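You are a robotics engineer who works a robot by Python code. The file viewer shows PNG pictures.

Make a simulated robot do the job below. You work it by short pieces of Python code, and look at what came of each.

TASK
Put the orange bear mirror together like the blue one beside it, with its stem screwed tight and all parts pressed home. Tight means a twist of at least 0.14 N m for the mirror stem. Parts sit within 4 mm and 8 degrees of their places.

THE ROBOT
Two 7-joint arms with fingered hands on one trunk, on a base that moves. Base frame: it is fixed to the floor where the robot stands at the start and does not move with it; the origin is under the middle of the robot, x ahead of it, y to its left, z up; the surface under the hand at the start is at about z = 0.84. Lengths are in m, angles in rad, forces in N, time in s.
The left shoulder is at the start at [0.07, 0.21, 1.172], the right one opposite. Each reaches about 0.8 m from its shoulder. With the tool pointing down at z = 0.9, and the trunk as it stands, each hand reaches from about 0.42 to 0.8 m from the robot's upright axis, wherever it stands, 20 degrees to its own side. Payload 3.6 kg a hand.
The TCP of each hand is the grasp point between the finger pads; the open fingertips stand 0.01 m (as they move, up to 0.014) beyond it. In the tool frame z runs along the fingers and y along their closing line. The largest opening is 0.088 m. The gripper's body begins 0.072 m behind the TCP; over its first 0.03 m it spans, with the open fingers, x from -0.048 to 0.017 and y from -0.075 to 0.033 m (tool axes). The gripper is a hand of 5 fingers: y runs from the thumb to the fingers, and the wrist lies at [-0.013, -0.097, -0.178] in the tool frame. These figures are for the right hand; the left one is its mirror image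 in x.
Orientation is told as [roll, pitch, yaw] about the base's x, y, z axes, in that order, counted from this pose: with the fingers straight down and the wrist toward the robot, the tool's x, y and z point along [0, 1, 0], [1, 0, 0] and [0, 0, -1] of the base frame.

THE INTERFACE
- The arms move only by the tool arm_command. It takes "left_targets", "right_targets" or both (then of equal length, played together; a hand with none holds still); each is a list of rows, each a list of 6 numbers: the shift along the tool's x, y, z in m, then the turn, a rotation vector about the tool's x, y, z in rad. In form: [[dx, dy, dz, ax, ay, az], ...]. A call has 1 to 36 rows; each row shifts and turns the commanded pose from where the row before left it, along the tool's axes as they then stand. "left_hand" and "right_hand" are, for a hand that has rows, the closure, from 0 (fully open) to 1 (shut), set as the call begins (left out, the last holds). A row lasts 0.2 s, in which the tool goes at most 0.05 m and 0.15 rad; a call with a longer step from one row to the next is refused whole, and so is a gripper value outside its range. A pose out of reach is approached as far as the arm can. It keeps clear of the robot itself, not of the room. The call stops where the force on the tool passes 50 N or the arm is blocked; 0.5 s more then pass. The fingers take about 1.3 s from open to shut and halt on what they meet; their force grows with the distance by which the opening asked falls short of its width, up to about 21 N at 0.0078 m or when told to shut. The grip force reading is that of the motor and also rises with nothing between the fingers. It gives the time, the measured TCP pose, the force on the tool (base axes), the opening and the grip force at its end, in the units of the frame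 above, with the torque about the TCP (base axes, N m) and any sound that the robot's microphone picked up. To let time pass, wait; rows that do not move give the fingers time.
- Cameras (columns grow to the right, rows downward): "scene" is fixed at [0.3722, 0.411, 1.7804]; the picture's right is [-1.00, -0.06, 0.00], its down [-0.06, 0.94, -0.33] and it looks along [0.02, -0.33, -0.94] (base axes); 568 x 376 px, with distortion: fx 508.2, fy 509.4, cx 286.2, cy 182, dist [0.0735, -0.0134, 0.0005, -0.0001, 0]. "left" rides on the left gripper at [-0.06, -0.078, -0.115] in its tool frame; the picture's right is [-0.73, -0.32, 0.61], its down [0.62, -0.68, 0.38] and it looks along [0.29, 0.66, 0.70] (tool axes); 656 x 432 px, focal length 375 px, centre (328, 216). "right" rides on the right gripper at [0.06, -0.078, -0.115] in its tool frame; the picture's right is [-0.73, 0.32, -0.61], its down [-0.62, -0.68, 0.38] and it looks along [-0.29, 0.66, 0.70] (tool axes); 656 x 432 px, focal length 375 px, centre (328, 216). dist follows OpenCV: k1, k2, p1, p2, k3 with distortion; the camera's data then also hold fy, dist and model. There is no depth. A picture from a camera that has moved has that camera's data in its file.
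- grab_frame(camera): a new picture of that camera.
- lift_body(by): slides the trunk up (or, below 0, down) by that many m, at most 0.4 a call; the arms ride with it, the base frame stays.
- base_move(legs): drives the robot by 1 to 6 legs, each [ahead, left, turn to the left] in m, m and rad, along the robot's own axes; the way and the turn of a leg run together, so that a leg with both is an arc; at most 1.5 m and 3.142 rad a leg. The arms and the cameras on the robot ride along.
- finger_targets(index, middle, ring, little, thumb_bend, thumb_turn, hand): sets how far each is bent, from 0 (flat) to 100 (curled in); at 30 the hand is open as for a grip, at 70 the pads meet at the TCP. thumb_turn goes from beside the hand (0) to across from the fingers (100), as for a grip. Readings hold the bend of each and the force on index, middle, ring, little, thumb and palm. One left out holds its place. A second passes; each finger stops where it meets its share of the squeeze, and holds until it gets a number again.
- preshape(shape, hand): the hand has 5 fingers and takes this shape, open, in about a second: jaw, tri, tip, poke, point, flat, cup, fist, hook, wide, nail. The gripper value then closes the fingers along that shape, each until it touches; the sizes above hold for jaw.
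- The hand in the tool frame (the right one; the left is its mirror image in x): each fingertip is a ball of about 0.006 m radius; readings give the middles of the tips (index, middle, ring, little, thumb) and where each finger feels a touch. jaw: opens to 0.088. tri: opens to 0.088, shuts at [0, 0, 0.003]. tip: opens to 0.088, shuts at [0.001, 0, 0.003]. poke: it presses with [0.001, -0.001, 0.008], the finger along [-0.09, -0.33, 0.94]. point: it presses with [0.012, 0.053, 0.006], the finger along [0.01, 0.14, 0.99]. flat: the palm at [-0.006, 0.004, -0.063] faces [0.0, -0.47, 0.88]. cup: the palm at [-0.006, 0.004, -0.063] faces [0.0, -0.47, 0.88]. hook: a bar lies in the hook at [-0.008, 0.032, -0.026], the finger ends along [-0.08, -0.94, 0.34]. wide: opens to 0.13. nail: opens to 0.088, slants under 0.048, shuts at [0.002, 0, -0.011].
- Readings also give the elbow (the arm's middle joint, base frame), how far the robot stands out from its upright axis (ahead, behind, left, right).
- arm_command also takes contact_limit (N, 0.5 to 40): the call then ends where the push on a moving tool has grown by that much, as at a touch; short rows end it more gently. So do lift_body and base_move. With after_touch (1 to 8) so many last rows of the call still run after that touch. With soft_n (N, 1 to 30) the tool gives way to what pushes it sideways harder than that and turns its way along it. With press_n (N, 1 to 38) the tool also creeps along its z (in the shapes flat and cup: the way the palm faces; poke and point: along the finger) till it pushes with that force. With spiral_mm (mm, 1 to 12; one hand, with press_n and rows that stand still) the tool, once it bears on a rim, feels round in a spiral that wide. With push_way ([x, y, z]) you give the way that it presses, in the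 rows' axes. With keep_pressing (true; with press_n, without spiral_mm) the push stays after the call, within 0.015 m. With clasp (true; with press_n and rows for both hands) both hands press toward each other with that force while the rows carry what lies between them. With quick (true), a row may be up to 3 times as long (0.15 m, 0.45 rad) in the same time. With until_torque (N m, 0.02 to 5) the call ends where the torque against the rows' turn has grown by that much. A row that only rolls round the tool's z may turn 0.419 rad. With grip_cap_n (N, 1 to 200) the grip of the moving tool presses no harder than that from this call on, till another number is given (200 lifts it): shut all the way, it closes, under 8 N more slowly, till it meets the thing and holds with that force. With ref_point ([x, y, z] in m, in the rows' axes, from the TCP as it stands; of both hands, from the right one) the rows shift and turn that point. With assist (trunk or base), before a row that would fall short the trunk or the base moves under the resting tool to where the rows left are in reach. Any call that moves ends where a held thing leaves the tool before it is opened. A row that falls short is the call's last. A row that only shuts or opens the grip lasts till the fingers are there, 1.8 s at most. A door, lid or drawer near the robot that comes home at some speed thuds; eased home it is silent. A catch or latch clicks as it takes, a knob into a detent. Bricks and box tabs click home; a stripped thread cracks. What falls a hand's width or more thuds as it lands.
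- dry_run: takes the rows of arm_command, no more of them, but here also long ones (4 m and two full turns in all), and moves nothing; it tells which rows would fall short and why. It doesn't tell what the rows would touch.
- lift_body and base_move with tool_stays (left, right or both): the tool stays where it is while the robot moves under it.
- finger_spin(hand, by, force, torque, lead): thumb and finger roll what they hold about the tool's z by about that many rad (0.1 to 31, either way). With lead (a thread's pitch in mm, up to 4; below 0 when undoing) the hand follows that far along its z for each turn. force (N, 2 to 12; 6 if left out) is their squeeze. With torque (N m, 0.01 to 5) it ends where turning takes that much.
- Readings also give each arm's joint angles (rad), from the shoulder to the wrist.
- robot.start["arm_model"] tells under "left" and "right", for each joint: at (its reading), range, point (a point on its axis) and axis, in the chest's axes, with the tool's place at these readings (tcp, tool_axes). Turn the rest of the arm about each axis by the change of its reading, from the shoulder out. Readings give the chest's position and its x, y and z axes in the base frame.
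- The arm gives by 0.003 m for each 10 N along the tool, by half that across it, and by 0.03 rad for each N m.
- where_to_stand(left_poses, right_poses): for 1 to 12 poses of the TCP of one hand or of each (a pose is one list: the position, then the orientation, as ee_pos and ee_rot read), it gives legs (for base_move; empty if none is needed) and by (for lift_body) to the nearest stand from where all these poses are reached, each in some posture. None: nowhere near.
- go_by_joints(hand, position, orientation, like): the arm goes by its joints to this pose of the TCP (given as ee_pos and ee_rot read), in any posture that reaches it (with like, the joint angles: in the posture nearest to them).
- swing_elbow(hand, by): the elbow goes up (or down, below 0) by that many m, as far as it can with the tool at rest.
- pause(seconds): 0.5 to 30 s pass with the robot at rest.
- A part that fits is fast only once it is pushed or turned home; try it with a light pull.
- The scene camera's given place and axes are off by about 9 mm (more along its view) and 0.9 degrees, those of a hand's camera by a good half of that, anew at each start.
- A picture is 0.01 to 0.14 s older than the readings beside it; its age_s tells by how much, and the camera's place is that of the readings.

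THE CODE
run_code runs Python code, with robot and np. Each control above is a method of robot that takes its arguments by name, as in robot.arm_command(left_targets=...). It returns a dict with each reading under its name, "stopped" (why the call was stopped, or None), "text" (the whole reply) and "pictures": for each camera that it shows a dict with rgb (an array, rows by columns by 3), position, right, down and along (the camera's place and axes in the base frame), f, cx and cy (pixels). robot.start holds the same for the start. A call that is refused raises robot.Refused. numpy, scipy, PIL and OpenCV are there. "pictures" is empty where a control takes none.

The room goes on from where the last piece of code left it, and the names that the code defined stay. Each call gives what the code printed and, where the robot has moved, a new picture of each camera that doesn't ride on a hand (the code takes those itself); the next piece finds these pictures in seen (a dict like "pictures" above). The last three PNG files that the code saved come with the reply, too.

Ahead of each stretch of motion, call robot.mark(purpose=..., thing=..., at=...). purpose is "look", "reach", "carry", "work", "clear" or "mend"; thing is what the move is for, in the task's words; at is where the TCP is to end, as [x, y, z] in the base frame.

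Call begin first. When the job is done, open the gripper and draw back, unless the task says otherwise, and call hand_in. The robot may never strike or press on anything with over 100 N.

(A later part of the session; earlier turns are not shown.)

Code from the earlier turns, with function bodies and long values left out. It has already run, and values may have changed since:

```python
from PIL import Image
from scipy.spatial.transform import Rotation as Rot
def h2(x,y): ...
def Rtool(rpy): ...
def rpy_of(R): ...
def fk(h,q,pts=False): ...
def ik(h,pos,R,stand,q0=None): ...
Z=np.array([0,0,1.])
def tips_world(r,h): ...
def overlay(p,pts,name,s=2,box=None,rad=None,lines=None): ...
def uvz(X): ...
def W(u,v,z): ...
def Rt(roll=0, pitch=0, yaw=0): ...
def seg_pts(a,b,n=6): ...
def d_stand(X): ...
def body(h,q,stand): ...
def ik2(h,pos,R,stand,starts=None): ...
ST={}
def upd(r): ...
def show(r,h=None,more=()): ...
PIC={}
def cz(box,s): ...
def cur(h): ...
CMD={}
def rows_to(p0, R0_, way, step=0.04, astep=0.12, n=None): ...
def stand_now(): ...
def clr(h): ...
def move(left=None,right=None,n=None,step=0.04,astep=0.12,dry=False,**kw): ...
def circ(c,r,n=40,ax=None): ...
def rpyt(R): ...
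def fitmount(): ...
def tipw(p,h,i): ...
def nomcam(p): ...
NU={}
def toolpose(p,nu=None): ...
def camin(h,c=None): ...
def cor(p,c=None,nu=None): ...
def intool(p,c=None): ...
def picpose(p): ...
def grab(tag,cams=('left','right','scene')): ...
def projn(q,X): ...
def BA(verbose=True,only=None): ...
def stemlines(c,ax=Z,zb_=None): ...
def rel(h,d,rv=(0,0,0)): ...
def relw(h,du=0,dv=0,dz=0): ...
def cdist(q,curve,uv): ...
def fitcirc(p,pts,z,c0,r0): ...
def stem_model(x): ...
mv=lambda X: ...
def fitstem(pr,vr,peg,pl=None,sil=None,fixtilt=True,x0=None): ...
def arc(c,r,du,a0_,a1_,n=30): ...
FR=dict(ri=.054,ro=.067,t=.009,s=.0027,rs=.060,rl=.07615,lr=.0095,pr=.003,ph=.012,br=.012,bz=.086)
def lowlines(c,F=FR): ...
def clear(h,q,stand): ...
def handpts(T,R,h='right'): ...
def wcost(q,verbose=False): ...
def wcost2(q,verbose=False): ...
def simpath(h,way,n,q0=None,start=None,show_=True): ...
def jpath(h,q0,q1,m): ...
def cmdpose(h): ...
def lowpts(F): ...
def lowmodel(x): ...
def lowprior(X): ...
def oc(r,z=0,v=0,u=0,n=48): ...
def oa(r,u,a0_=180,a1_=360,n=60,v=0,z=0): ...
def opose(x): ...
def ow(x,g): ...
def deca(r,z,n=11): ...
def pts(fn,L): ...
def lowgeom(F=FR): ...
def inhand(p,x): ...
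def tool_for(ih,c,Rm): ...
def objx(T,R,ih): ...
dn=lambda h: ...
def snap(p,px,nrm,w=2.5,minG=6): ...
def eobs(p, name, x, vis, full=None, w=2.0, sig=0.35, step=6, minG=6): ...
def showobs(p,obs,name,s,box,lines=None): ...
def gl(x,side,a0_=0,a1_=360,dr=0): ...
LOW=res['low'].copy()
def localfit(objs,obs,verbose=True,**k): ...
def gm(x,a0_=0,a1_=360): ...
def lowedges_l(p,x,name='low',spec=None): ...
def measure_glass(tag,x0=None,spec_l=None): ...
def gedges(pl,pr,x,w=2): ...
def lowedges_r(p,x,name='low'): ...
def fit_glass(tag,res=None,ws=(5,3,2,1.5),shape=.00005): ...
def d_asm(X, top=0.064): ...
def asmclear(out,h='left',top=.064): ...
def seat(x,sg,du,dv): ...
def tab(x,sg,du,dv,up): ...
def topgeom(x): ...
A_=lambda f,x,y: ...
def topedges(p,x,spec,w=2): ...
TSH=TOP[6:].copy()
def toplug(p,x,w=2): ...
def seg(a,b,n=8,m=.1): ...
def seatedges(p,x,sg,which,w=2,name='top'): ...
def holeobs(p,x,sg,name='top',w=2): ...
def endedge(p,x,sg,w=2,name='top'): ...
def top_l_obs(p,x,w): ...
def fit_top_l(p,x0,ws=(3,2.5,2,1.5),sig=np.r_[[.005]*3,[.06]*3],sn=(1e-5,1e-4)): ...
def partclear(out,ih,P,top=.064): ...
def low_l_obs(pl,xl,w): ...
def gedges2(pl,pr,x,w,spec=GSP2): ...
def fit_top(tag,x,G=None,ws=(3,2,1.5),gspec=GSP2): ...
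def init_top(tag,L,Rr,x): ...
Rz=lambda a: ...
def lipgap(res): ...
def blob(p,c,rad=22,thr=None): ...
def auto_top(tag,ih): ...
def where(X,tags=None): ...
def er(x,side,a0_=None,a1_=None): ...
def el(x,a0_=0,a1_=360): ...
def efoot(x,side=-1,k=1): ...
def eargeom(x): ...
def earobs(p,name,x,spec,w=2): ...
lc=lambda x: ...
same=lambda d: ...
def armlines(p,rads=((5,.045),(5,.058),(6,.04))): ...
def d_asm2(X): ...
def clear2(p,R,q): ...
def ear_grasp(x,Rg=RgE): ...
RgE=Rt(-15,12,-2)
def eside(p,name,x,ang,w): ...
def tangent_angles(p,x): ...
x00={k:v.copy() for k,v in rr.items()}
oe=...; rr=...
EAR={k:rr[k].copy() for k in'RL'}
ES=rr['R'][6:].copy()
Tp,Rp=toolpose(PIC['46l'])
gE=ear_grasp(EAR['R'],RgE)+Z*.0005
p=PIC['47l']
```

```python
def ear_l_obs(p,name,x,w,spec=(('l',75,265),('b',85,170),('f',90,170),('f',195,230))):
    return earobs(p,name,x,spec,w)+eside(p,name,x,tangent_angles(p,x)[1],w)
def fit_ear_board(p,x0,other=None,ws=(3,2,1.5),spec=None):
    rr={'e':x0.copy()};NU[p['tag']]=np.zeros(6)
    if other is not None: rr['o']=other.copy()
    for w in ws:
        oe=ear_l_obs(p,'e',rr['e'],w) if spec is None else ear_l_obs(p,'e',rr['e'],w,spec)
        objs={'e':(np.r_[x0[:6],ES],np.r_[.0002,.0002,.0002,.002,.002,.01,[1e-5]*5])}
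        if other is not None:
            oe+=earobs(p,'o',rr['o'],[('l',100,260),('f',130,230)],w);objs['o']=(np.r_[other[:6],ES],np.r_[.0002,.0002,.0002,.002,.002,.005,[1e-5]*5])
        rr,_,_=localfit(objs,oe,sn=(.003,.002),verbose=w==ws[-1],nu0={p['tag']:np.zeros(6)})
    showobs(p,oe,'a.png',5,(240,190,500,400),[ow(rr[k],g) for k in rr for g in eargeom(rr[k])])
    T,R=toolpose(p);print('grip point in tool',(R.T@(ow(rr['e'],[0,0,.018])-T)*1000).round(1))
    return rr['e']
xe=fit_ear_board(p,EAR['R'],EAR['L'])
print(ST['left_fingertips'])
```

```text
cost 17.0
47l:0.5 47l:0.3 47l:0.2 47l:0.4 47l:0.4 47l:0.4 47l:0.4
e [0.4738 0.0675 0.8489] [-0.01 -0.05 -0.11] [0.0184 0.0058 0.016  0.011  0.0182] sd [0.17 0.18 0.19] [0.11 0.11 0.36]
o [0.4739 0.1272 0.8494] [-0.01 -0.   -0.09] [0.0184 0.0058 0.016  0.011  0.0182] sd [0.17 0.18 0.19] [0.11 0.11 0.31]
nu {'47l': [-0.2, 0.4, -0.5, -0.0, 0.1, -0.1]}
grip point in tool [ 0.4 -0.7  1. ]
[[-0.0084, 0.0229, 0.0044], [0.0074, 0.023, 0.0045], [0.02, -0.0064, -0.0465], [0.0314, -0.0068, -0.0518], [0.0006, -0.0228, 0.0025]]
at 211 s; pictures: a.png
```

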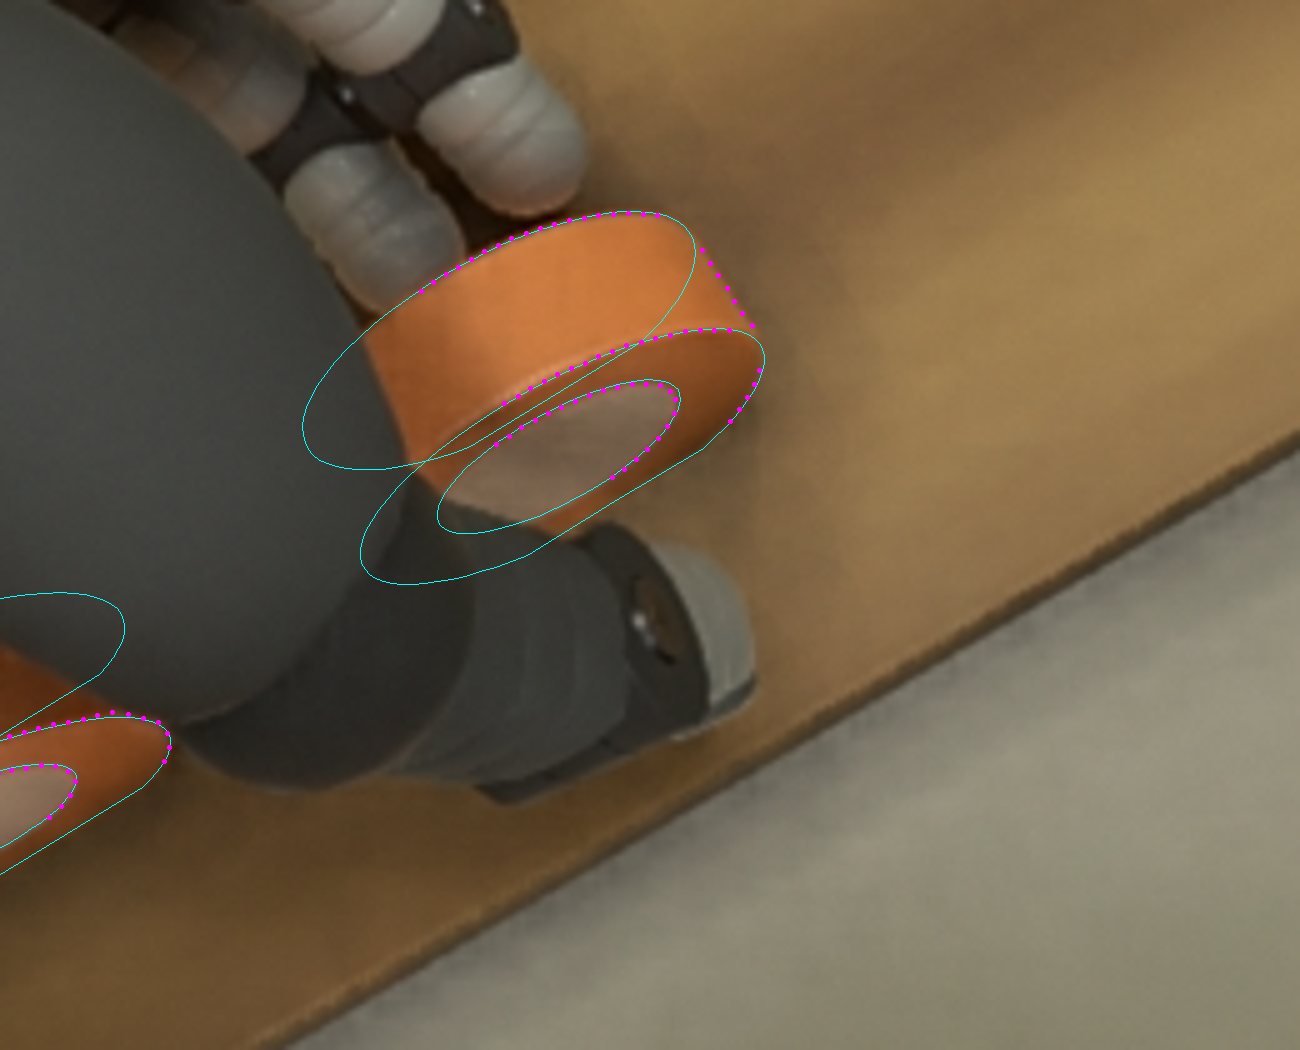

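```python
t1=relw('left',0.0006,0,0.0015)
r=move(left=[t1,t1],n=[1,3],left_hand=1.0,grip_cap_n=12)
grab('48',('left',))
seatR=lambda sg,h=0:(ow(ASM,[0,sg*TSH[1],TSH[2]+h]),opose(ASM)[1])
ASM=np.r_[LOW[:6],TSH]
robot.mark(purpose="carry",thing="ear",at=list(map(float,seatR(-1,.021)[0])))
r=move(left=[relw('left',0,0,0.016)],n=[3],contact_limit=3)
grab('49',('left',))
im=Image.new('RGB',(1300,1050*2//2));
a=Image.fromarray(PIC['48l']['rgb']).crop((290,190,450,360)).resize((640,680),Image.BICUBIC);b=Image.fromarray(PIC['49l']['rgb']).crop((290,190,450,360)).resize((640,680),Image.BICUBIC)
im=Image.new('RGB',(1280,680));im.paste(a,(0,0));im.paste(b,(640,0));im.save('a.png')
```

```text
t 212.6 stopped: None
left uvz [0.4732 0.0673 0.8714] rpy [-14.9  12.2  -2.1] F [-0.4, 0.7, 0.1] M [-0.01, -0.04, 0.02] gap 0.0063 grip 12.1 ff [5.1, 3.9, 0.0, 0.1, 8.7, 0.0] q [1.59, 0.297, -2.171, 1.595, 0.969, -0.838, 2.051]
  > left_mean force: [0.45, -0.26, 0.05]
  > left_touch: [[-0.0072, 0.0055, 0.0041], [0.0077, 0.0081, 0.0039], -, -, [0.0002, -0.0042, 0.0015]]
  > right_mean force: [0.07, 0.15, -0.09]
  > left joints allow a turn about the tool's z of: [2.269, -1.396]
t 213.8 stopped: None
left uvz [0.4755 0.0671 0.8875] rpy [-14.9  12.2  -2.1] F [-0.9, -0.6, -1.6] M [0.0, 0.0, -0.02] gap 0.0057 grip 12.2 ff [6.5, 5.8, 0.0, 0.0, 12.1, 0.0] q [1.637, 0.304, -2.173, 1.628, 1.005, -0.846, 2.046]
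  > left_touch: [[-0.0074, 0.0064, 0.0034], [0.008, 0.0075, 0.004], -, -, [0.0003, -0.0051, 0.0017]]
  > left joints allow a turn about the tool's z of: [2.443, -1.396]
at 214 s; pictures: scene, a.png
```

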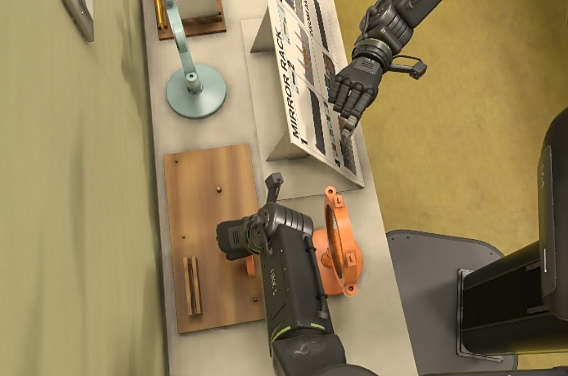

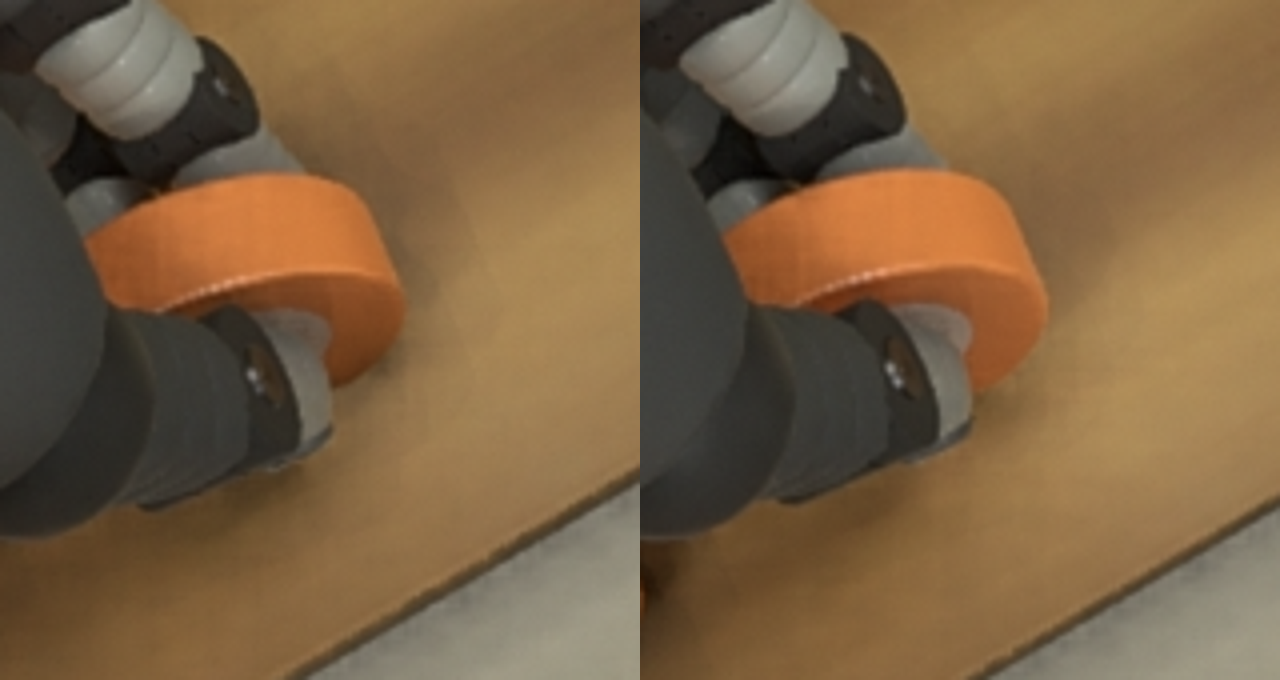

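```python
IHe=inhand(PIC['47l'],xe)
ESL=(('l',100,175),('b',70,170),('f',75,170),('f',190,225))
def fit_ear_hand(p,ih,ws=(6,5,4,3,2,1.5),spec=ESL):
    x0=np.r_[objx(*toolpose(p),ih),ES];x=x0.copy();NU.setdefault(p['tag'],np.zeros(6));gp=ow(x0,[0,0,.017])
    for w in ws:
        oe=ear_l_obs(p,'e',x,w,spec if w<4.5 else spec[1:2]+spec[3:])
        rr,_,_=localfit({'e':(x0,np.r_[[.02]*3,.02,.15,.15,[1e-5]*5])},oe,extra=lambda d:(ow(d['e'],[0,0,.017])-gp)/.002,sn=(1e-6,1e-6),verbose=w==ws[-1]);x=rr['e']
    showobs(p,oe,'a.png',8,(290,200,420,330),[ow(x,g) for g in eargeom(x)])
    T,R=toolpose(p);print('grip point in tool',(R.T@(ow(x,[0,0,.018])-T)*1000).round(1))
    return x
p=PIC['49l'];xe=fit_ear_hand(p,IHe)
NU['46r']=NU['43r'].copy()
showobs(PIC['46r'],[],'b.png',10,(140,155,260,260),[ow(ASM,g) for g in topgeom(ASM)])
```

```text
cost 15.7
49l:0.6 49l:0.3 49l:0.3 49l:0.4 49l:0.5
e [0.4743 0.0683 0.8668] [ -0.85   6.05 -10.66] [0.0184 0.0058 0.016  0.011  0.0182] sd [0.45 0.34 0.98] [1.2  0.42 0.64]
nu {'49l': [-0.0, -0.0, 0.0, 0.0, -0.0, 0.0]}
grip point in tool [0.9 1.9 2.2]
at 214 s; pictures: a.png, b.png
```

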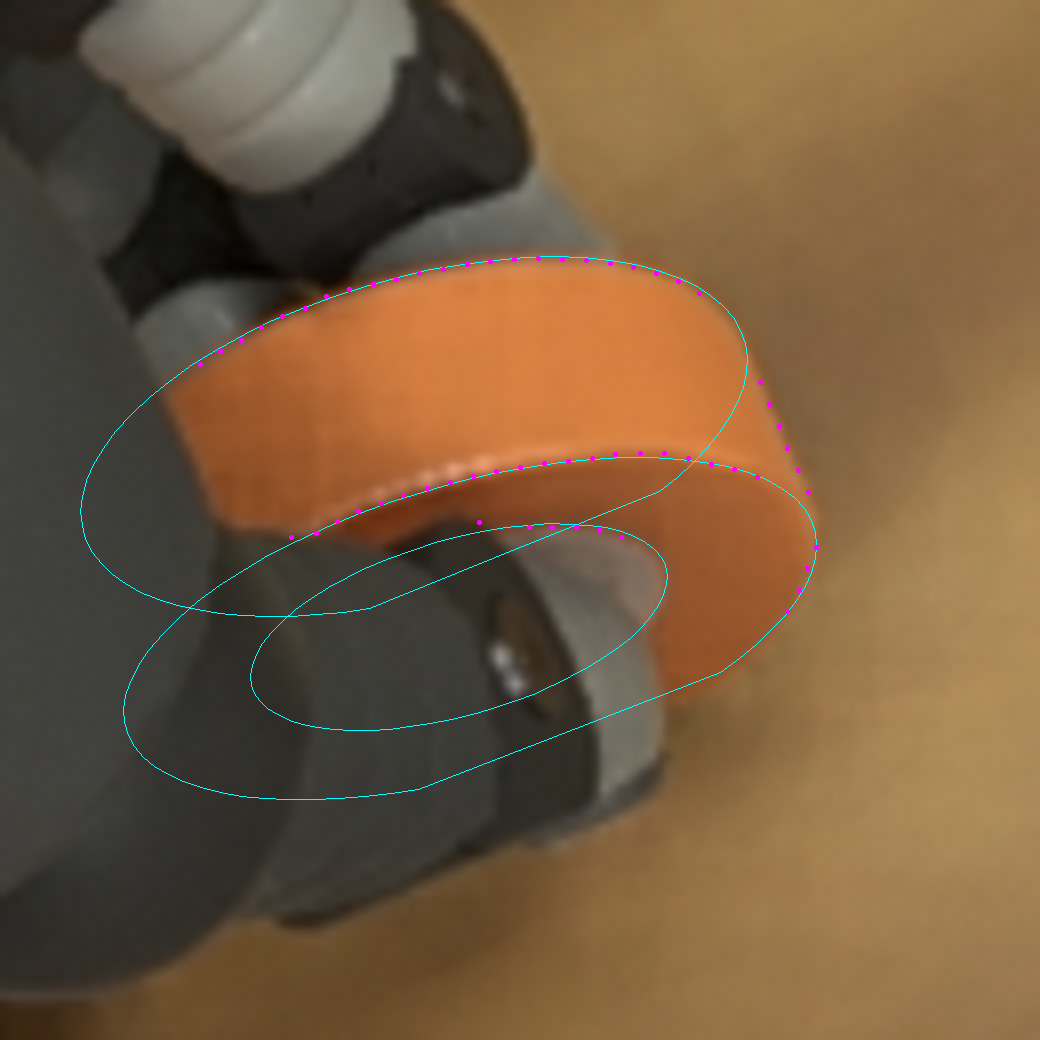

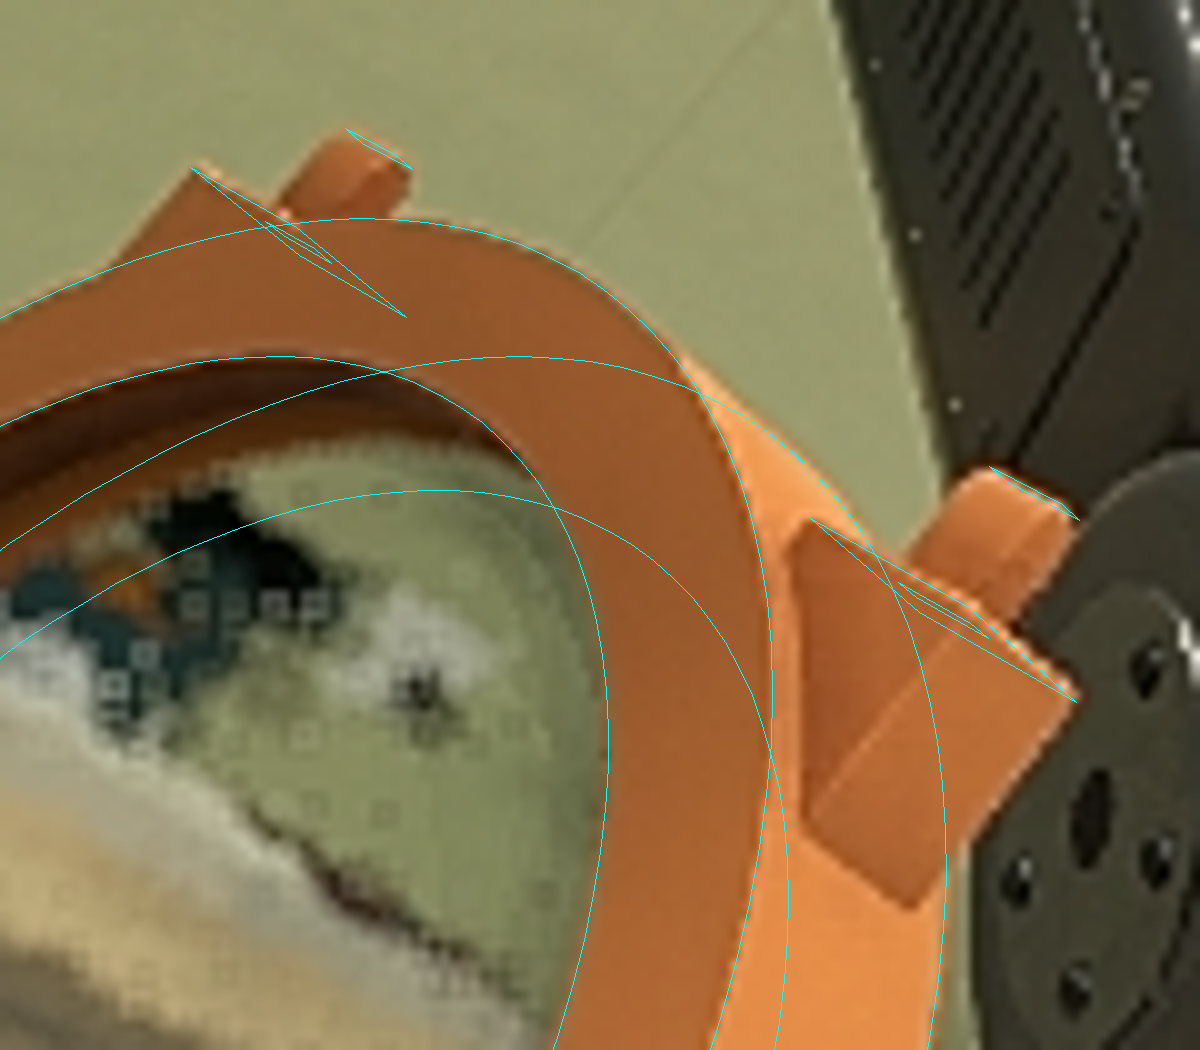

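```python
IHe=inhand(p,xe)
tg=tool_for(IHe,*seatR(-1,.017));print(uvz(tg[0]),rpyt(tg[1]))
Rp=tg[1]
way=[(W(0.484,0.088,0.95),Rt(-15,12,0)),(W(0.478,0.108,1.04),Rt(-15,11,3)),(W(0.44,0.11,1.11),Rt(-15,8,6)),(tg[0]+W(0.045,0.004,0.016),Rp),(tg[0]+W(0.01,0,0.009),Rp),tg]
n=[2,2,2,2,1,2]
out=simpath('left',way,n,show_=False)
for o in out: print(uvz(o[0]).round(3),*clear2(*o),round(d_asm2(o[0]+o[1]@IHe[0]),3))
if min(min(clear2(*o)[1]) for o in out)>0.025 and min(min(clear2(*o)[0]) for o in out)>0.015:
    r=move(left=way,n=n)
    if r:
        grab('50');NU['50r']=NU['46r'].copy();NU['50l']=np.zeros(6)
        xe=np.r_[objx(*toolpose(PIC['50l']),IHe),ES]
        ln=[ow(ASM,g) for g in topgeom(ASM)]+[ow(xe,g) for g in eargeom(xe)]
        showobs(PIC['50l'],[],'a.png',5,(240,200,500,432),ln);showobs(PIC['50r'],[],'b.png',7,(150,110,330,280),ln)
```

```text
[0.3287 0.096  1.1117] [-14.55   5.94   9.08]
[0.48  0.078 0.919] [0.04  0.035 0.06 ] [0.094 0.076 0.03 ] [0.39 0.39 1.25] 0.147
[0.484 0.088 0.95 ] [0.056 0.051 0.064] [0.108 0.09  0.04 ] [0.39 0.4  1.27] 0.146
[0.481 0.098 0.995] [0.082 0.077 0.07 ] [0.13  0.105 0.063] [0.38 0.42 1.29] 0.141
[0.478 0.108 1.04 ] [0.117 0.112 0.091] [0.161 0.127 0.094] [0.38 0.44 1.32] 0.139
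[0.459 0.109 1.075] [0.138 0.133 0.08 ] [0.181 0.139 0.115] [0.37 0.44 1.34] 0.119
[0.44 0.11 1.11] [0.165 0.16  0.082] [0.207 0.16  0.143] [0.36 0.44 1.37] 0.101
[0.407 0.105 1.119] [0.171 0.166 0.069] [0.215 0.164 0.152] [0.35 0.43 1.39] 0.07
[0.374 0.1   1.128] [0.183 0.178 0.062] [0.228 0.174 0.167] [0.33 0.41 1.41] 0.045
[0.339 0.096 1.121] [0.184 0.179 0.041] [0.236 0.181 0.177] [0.32 0.39 1.42] 0.018
[0.334 0.096 1.116] [0.181 0.176 0.035] [0.235 0.18  0.176] [0.32 0.39 1.43] 0.012
[0.329 0.096 1.112] [0.178 0.173 0.03 ] [0.235 0.18  0.175] [0.32 0.38 1.43] 0.007
t 216.6 stopped: None
left uvz [0.3254 0.0959 1.1108] rpy [-14.6   6.    9.2] F [-0.2, 0.4, 0.8] M [-0.01, 0.0, 0.02] gap 0.0064 grip 12.0 ff [7.2, 4.9, 0.0, 0.1, 12.2, 0.1] q [2.405, 0.244, -2.046, 2.274, 1.51, -1.15, 2.525]
  > left_touch: [[-0.0076, 0.0072, 0.0042], [0.0079, 0.0078, 0.0036], -, -, [0.0, -0.0043, 0.0017]]
  > left joints allow a turn about the tool's z of: [6.283, -1.571]
at 217 s; pictures: scene, a.png, b.png
```

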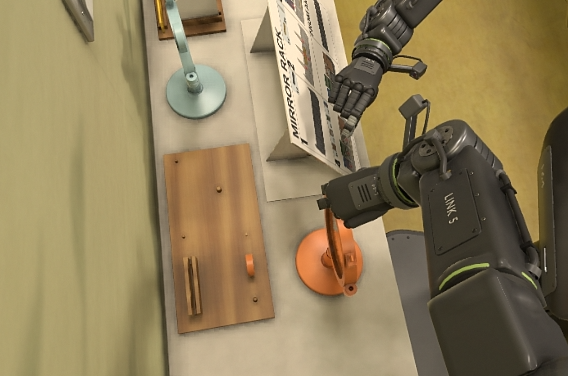

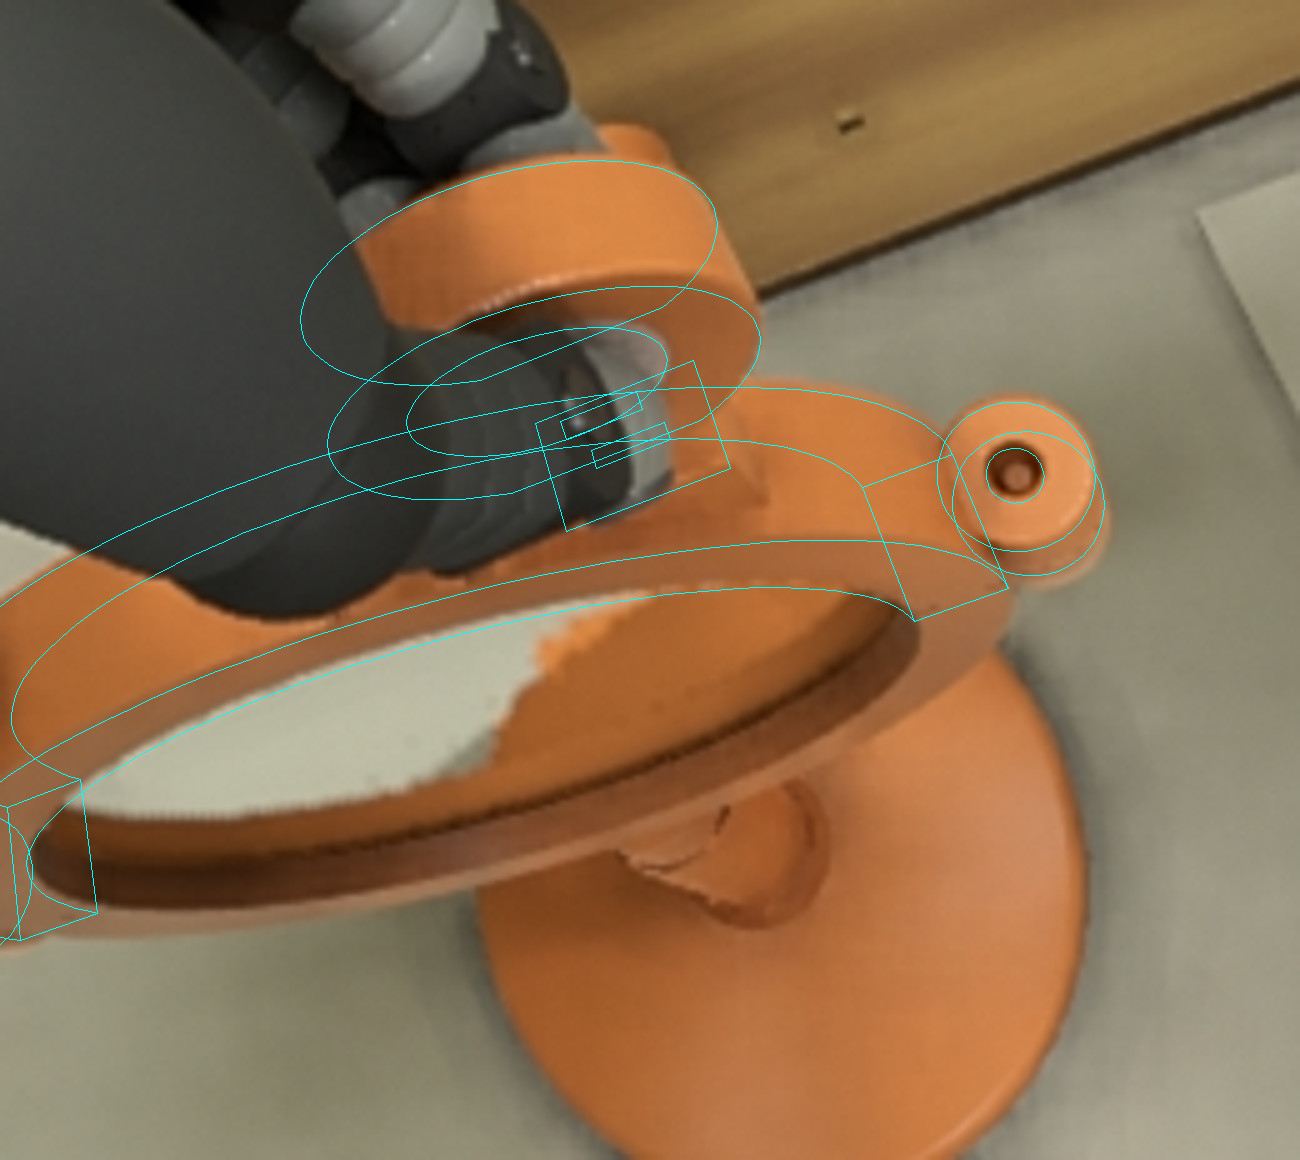

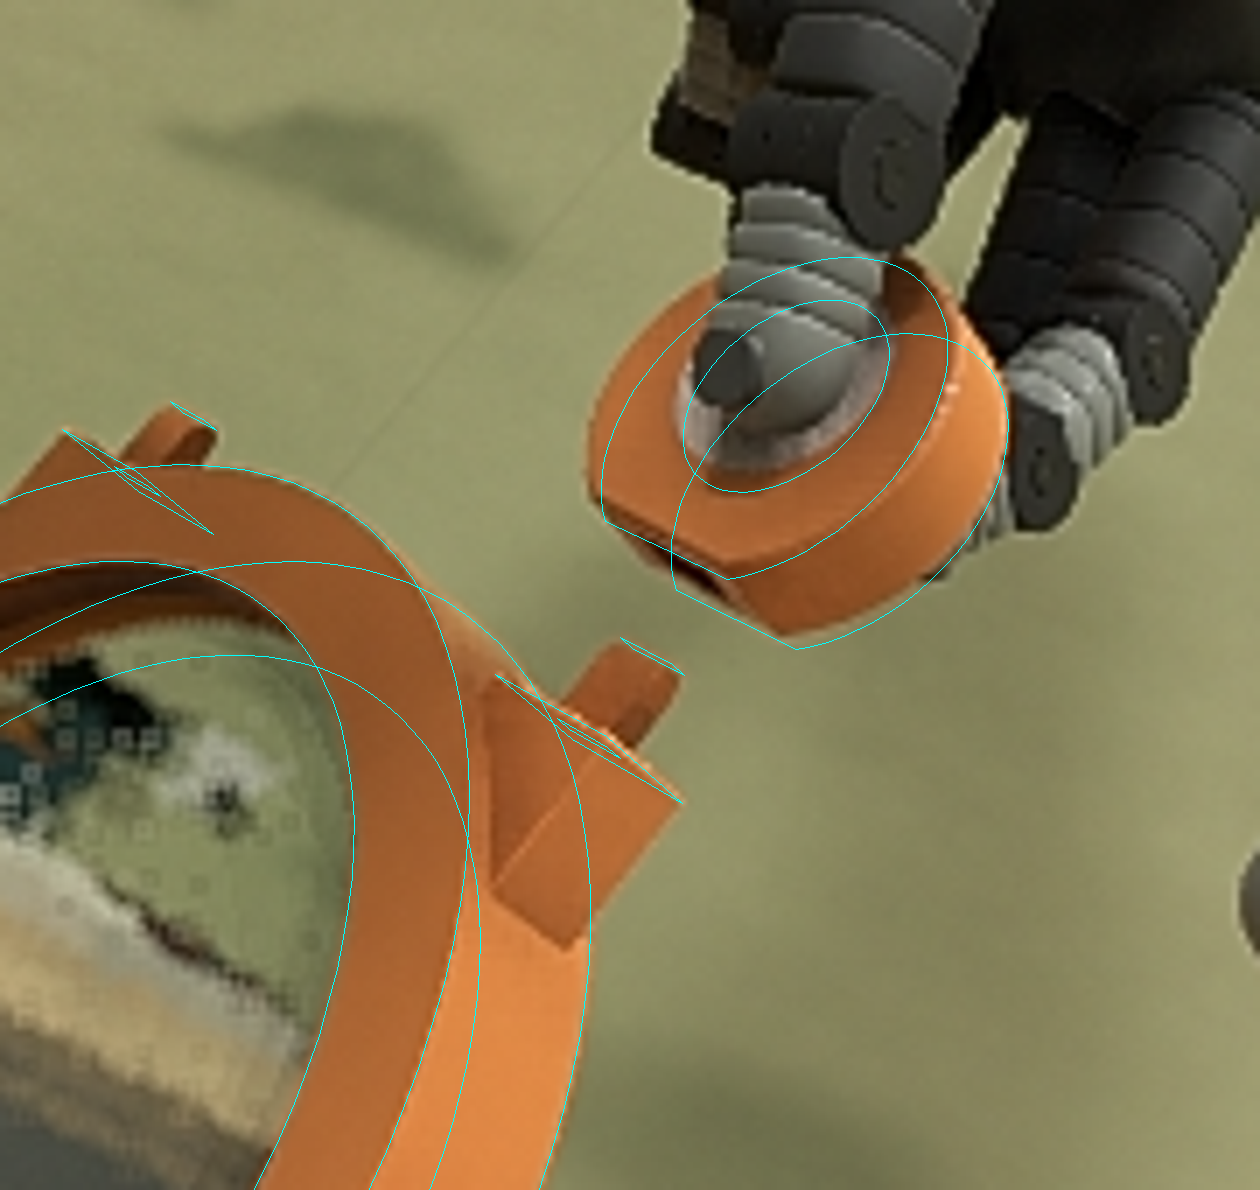

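```python
def fullring(p,x,spec,w): return sum([eobs(p,'top',x,oa(FR[r],u*FR['t'],a0_,a1_),oa(FR[r],u*FR['t'],0,360,120),w=w) for r,u,a0_,a1_ in spec],[])
def seatedge3(p,x,sg,a,b,w,h=.008):
    A=seat(x,sg,a,b);B=A-[0,0,h];return eobs(p,'top',x,seg(A,B),seg(A,B,m=-.3),w=w,step=3)
def tabedge(p,x,sg,w):
    A,B=tab(x,sg,-1,1,1),tab(x,sg,1,-1,1);return eobs(p,'top',x,seg(A,B,m=.2),seg(A,B,m=-.3),w=w,step=3)
ASR=[('ro',-1,20,40),('ro',-1,62,85),('ri',-1,115,240),('ro',-1,295,345),('ro',1,205,240),('ro',1,148,165)]
def asm_r_obs(pr,x,w,seats=(1,-1)):
    o=fullring(pr,x,ASR,w)
    if -1 in seats: o+=seatedge3(pr,x,-1,1,-1,w,.012)+seatedges(pr,x,-1,[((1,-1),(1,-.2))],w)
    if 1 in seats: o+=seatedge3(pr,x,1,-1,1,w,.010)
    return o
def fit_ear(tag,xe,lspec,rspec,alspec,pts=(),ws=(3,2,1.5),sg=-1,holes=(-1,),boxl=(240,200,500,432),boxr=(150,110,330,280)):
    pl,pr=PIC[tag+'l'],PIC[tag+'r'];NU[pr['tag']]=NU['46r'].copy();NU[pl['tag']]=np.zeros(6)
    res={'e':xe.copy(),'top':ASM.copy()};x0=xe.copy()
    for it,w in enumerate(ws):
        oe=asm_r_obs(pr,res['top'],min(w,2))+fullring(pl,res['top'],alspec,w)+sum([holeobs(pl,res['top'],s,w=w) for s in holes],[])
        if it==0 and len(pts): oe+=list(pts)
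        else: oe+=ear_l_obs(pl,'e',res['e'],w,lspec)+earobs(pr,'e',res['e'],rspec,w)+list(pts)
        res,_,_=localfit({'e':(x0,np.r_[[.005]*3,[.1]*3,[1e-5]*5]),'top':(ASM,np.r_[[.0003]*3,[.002]*3,[1e-5]*8])},oe,sn=(.0015,.002),verbose=it==len(ws)-1,nu0={pr['tag']:NU['26r'],pl['tag']:np.zeros(6)})
    ln=[ow(res['top'],g) for g in topgeom(res['top'])]+[ow(res['e'],g) for g in eargeom(res['e'])]
    showobs(pl,oe,'a.png',5,boxl,ln);showobs(pr,oe,'b.png',7,boxr,ln)
    c,Rm=opose(res['top']);e,Re_=opose(res['e'])
    print('foot rel seat',((Rm.T@(e-c)-[0,sg*TSH[1],TSH[2]])*1000).round(2),'rot',np.degrees(Rot.from_matrix(Rm.T@Re_).as_rotvec()).round(1))
    return res
fe=cz((150,110),7);pr=PIC['50r']
fc=lambda side,k:(lambda x:efoot(x,side)[k])
pts=[(pr,'e',fc(-1,0),A_(fe,592,494),.8),(pr,'e',fc(-1,2),A_(fe,727,564),.6),(pr,'e',fc(1,2),A_(fe,785,637),.6)]
LS=(('b',75,120),('f',88,170),('l',135,170));RS=(('f',-45,35),('b',150,235),('f',150,235),('l',215,330),('foot',0,0))
ALS=[('ro',1,145,160),('ro',-1,20,60),('ri',-1,40,150),('ro',-1,290,340),('ro',-1,195,230)]
res=fit_ear('50',xe,LS,RS,ALS,pts,ws=(3,3,2,1.5))
```

```text
cost 51.9
50r:0.0 50r:0.2 50r:0.1 50r:0.2 50r:0.1 50r:0.2 50r:0.2 50r:0.3 50r:0.4 50l:0.1 50l:0.2 50l:0.2 50l:0.1 50l:0.1 50l:0.2 50l:0.4 50l:0.3 50l:0.4 50l:0.2 50r:0.4 50r:0.7 50r:0.6 50r:0.7 50r:1.3 50r:0.3 50r:0.1 50r:0.1
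e [0.3265 0.0957 1.0919] [0.07 2.24 5.6 ] [0.0184 0.0058 0.016  0.011  0.0182] sd [0.37 0.45 0.34] [0.89 0.52 0.33]
top [0.3301 0.1399 1.0103] [-0.09 -0.05  0.47] [0.0119 0.0433 0.0638 0.0059 0.0087 0.001  0.004  0.0095] sd [0.29 0.29 0.29] [0.1  0.08 0.08]
nu {'50l': [-0.6, 0.1, -0.4, 0.1, 0.1, 0.0], '50r': [0.8, -0.7, -2.3, -0.1, -0.2, -0.2]}
foot rel seat [-3.87 -0.98 17.76] rot [0.2 2.3 5.1]
at 217 s; pictures: a.png, b.png
```

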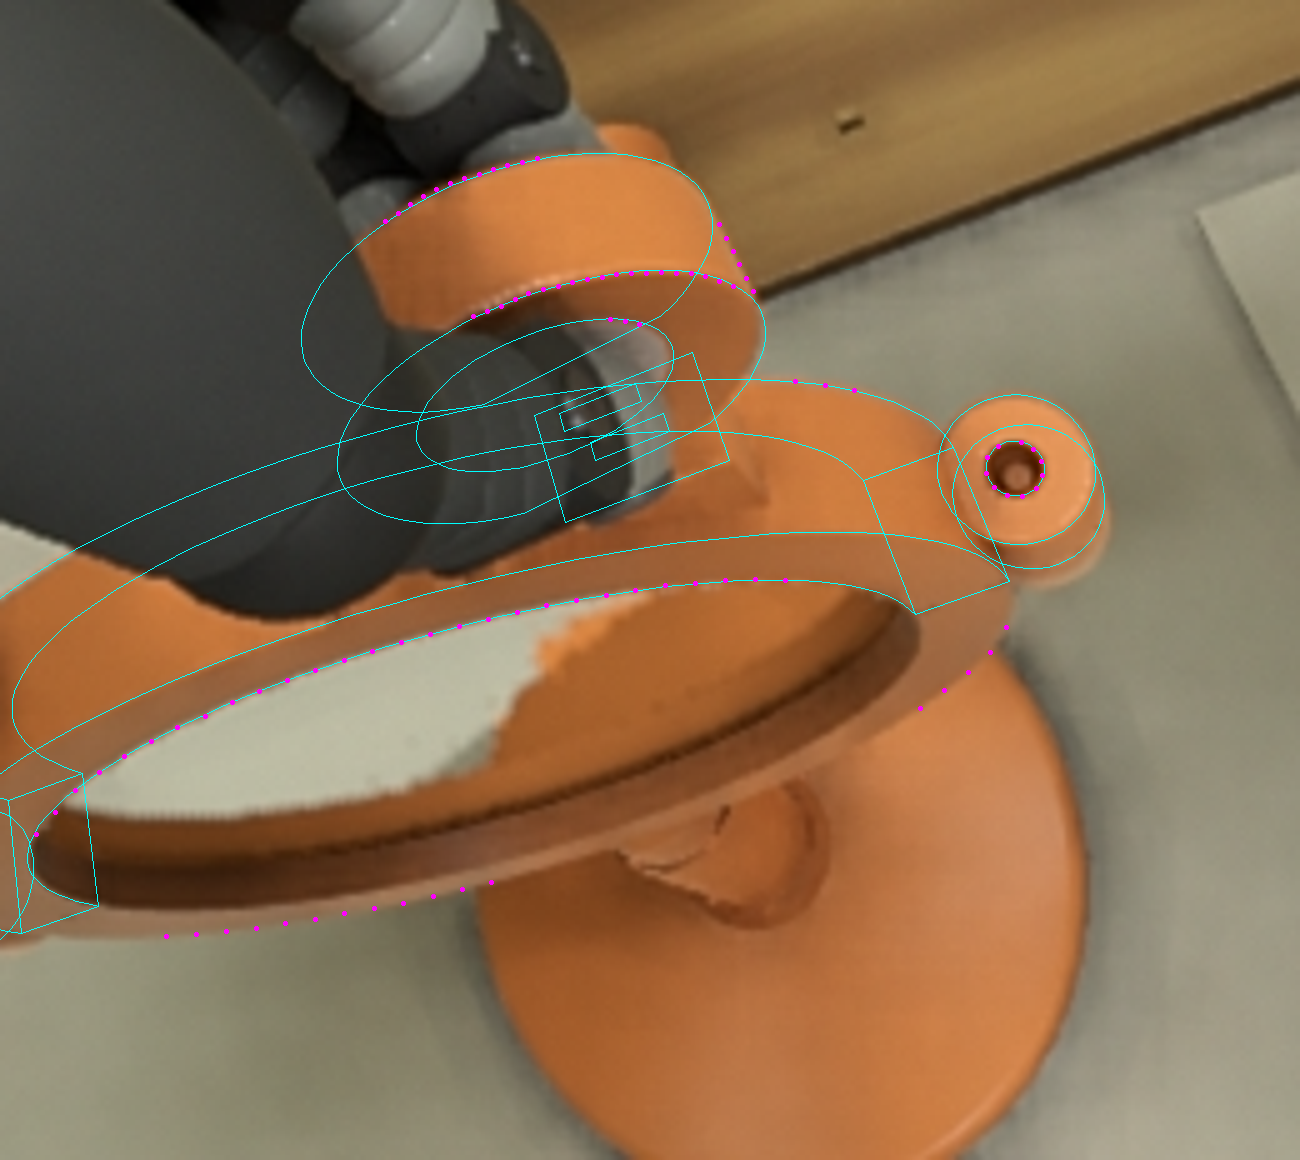

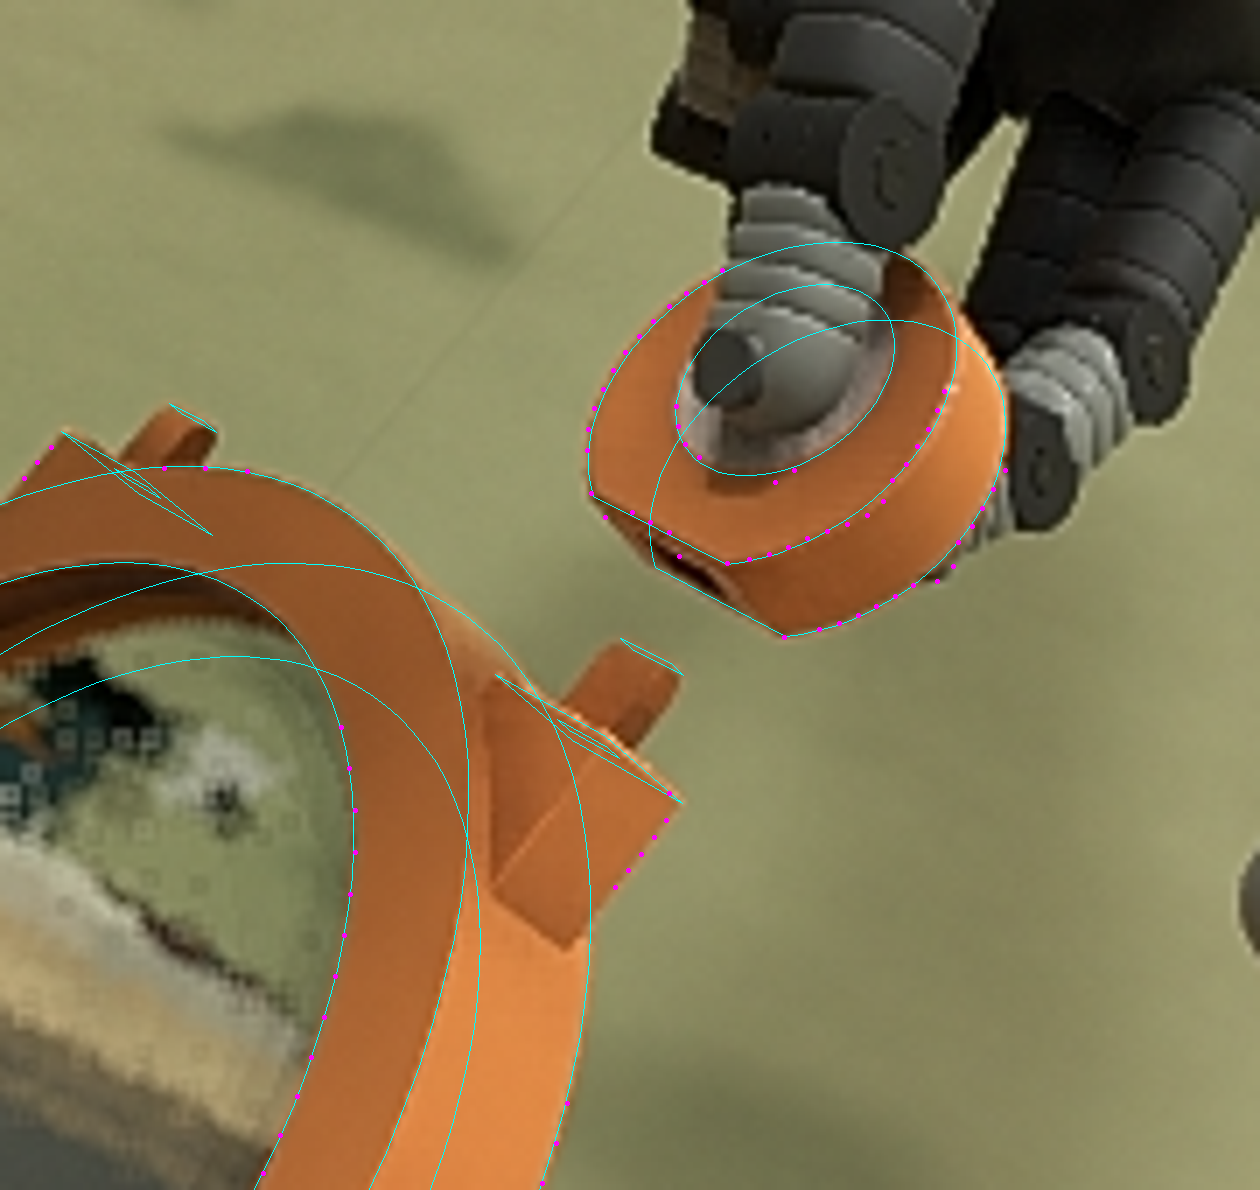

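```python
IHe=inhand(PIC['50l'],res['e']);CMD['left']=toolpose(PIC['50l'])
tg=tool_for(IHe,*seatR(-1,.0125));print(uvz(tg[0]),rpyt(tg[1]))
r=move(left=[tg],n=[2])
grab('51',('left','right'));NU['51l']=np.zeros(6)
xe=np.r_[objx(*toolpose(PIC['51l']),IHe),ES]
RS=(('f',-45,35),('b',195,235),('f',150,235),('l',200,250))
res=fit_ear('51',xe,LS,RS,ALS,ws=(4,3,2,1.5))
```

```text
[0.3298 0.0964 1.1062] [-14.92   3.54   3.96]
t 217.6 stopped: None
left uvz [0.3278 0.0942 1.1074] rpy [-15.    3.6   4. ] F [1.1, -0.1, 0.0] M [0.01, 0.01, 0.02] gap 0.0069 grip 12.1 ff [6.5, 5.0, 0.1, 0.0, 11.6, 0.1] q [2.396, 0.255, -2.066, 2.307, 1.41, -1.124, 2.51]
  > left_touch: [[-0.007, 0.0056, 0.0049], [0.0089, 0.0062, 0.0032], -, -, [0.0004, -0.0048, 0.002]]
  > left joints allow a turn about the tool's z of: [6.283, -1.745]
cost 34.6
51r:0.1 51r:0.8 51r:0.1 51r:0.2 51r:0.1 51r:0.2 51r:0.2 51r:0.2 51r:0.4 51l:0.1 51l:0.5 51l:0.2 51l:0.1 51l:0.2 51l:0.2 51l:0.4 51l:0.3 51l:0.2 51l:0.2 51r:0.3 51r:0.5 51r:0.6 51r:0.5
e [0.3296 0.0934 1.0867] [-6.5   0.32  0.28] [0.0184 0.0058 0.016  0.011  0.0182] sd [0.47 0.9  0.39] [3.17 0.57 0.31]
top [0.33   0.1399 1.0103] [-0.04 -0.05  0.44] [0.0119 0.0433 0.0638 0.0059 0.0087 0.001  0.004  0.0095] sd [0.29 0.29 0.29] [0.1  0.08 0.08]
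nu {'51l': [0.5, -0.4, -0.4, -0.0, -0.0, 0.0], '51r': [0.9, -0.5, -2.4, -0.1, -0.1, -0.2]}
foot rel seat [-0.71 -3.21 12.59] rot [-6.5  0.4 -0.2]
at 218 s; pictures: scene, a.png, b.png
```

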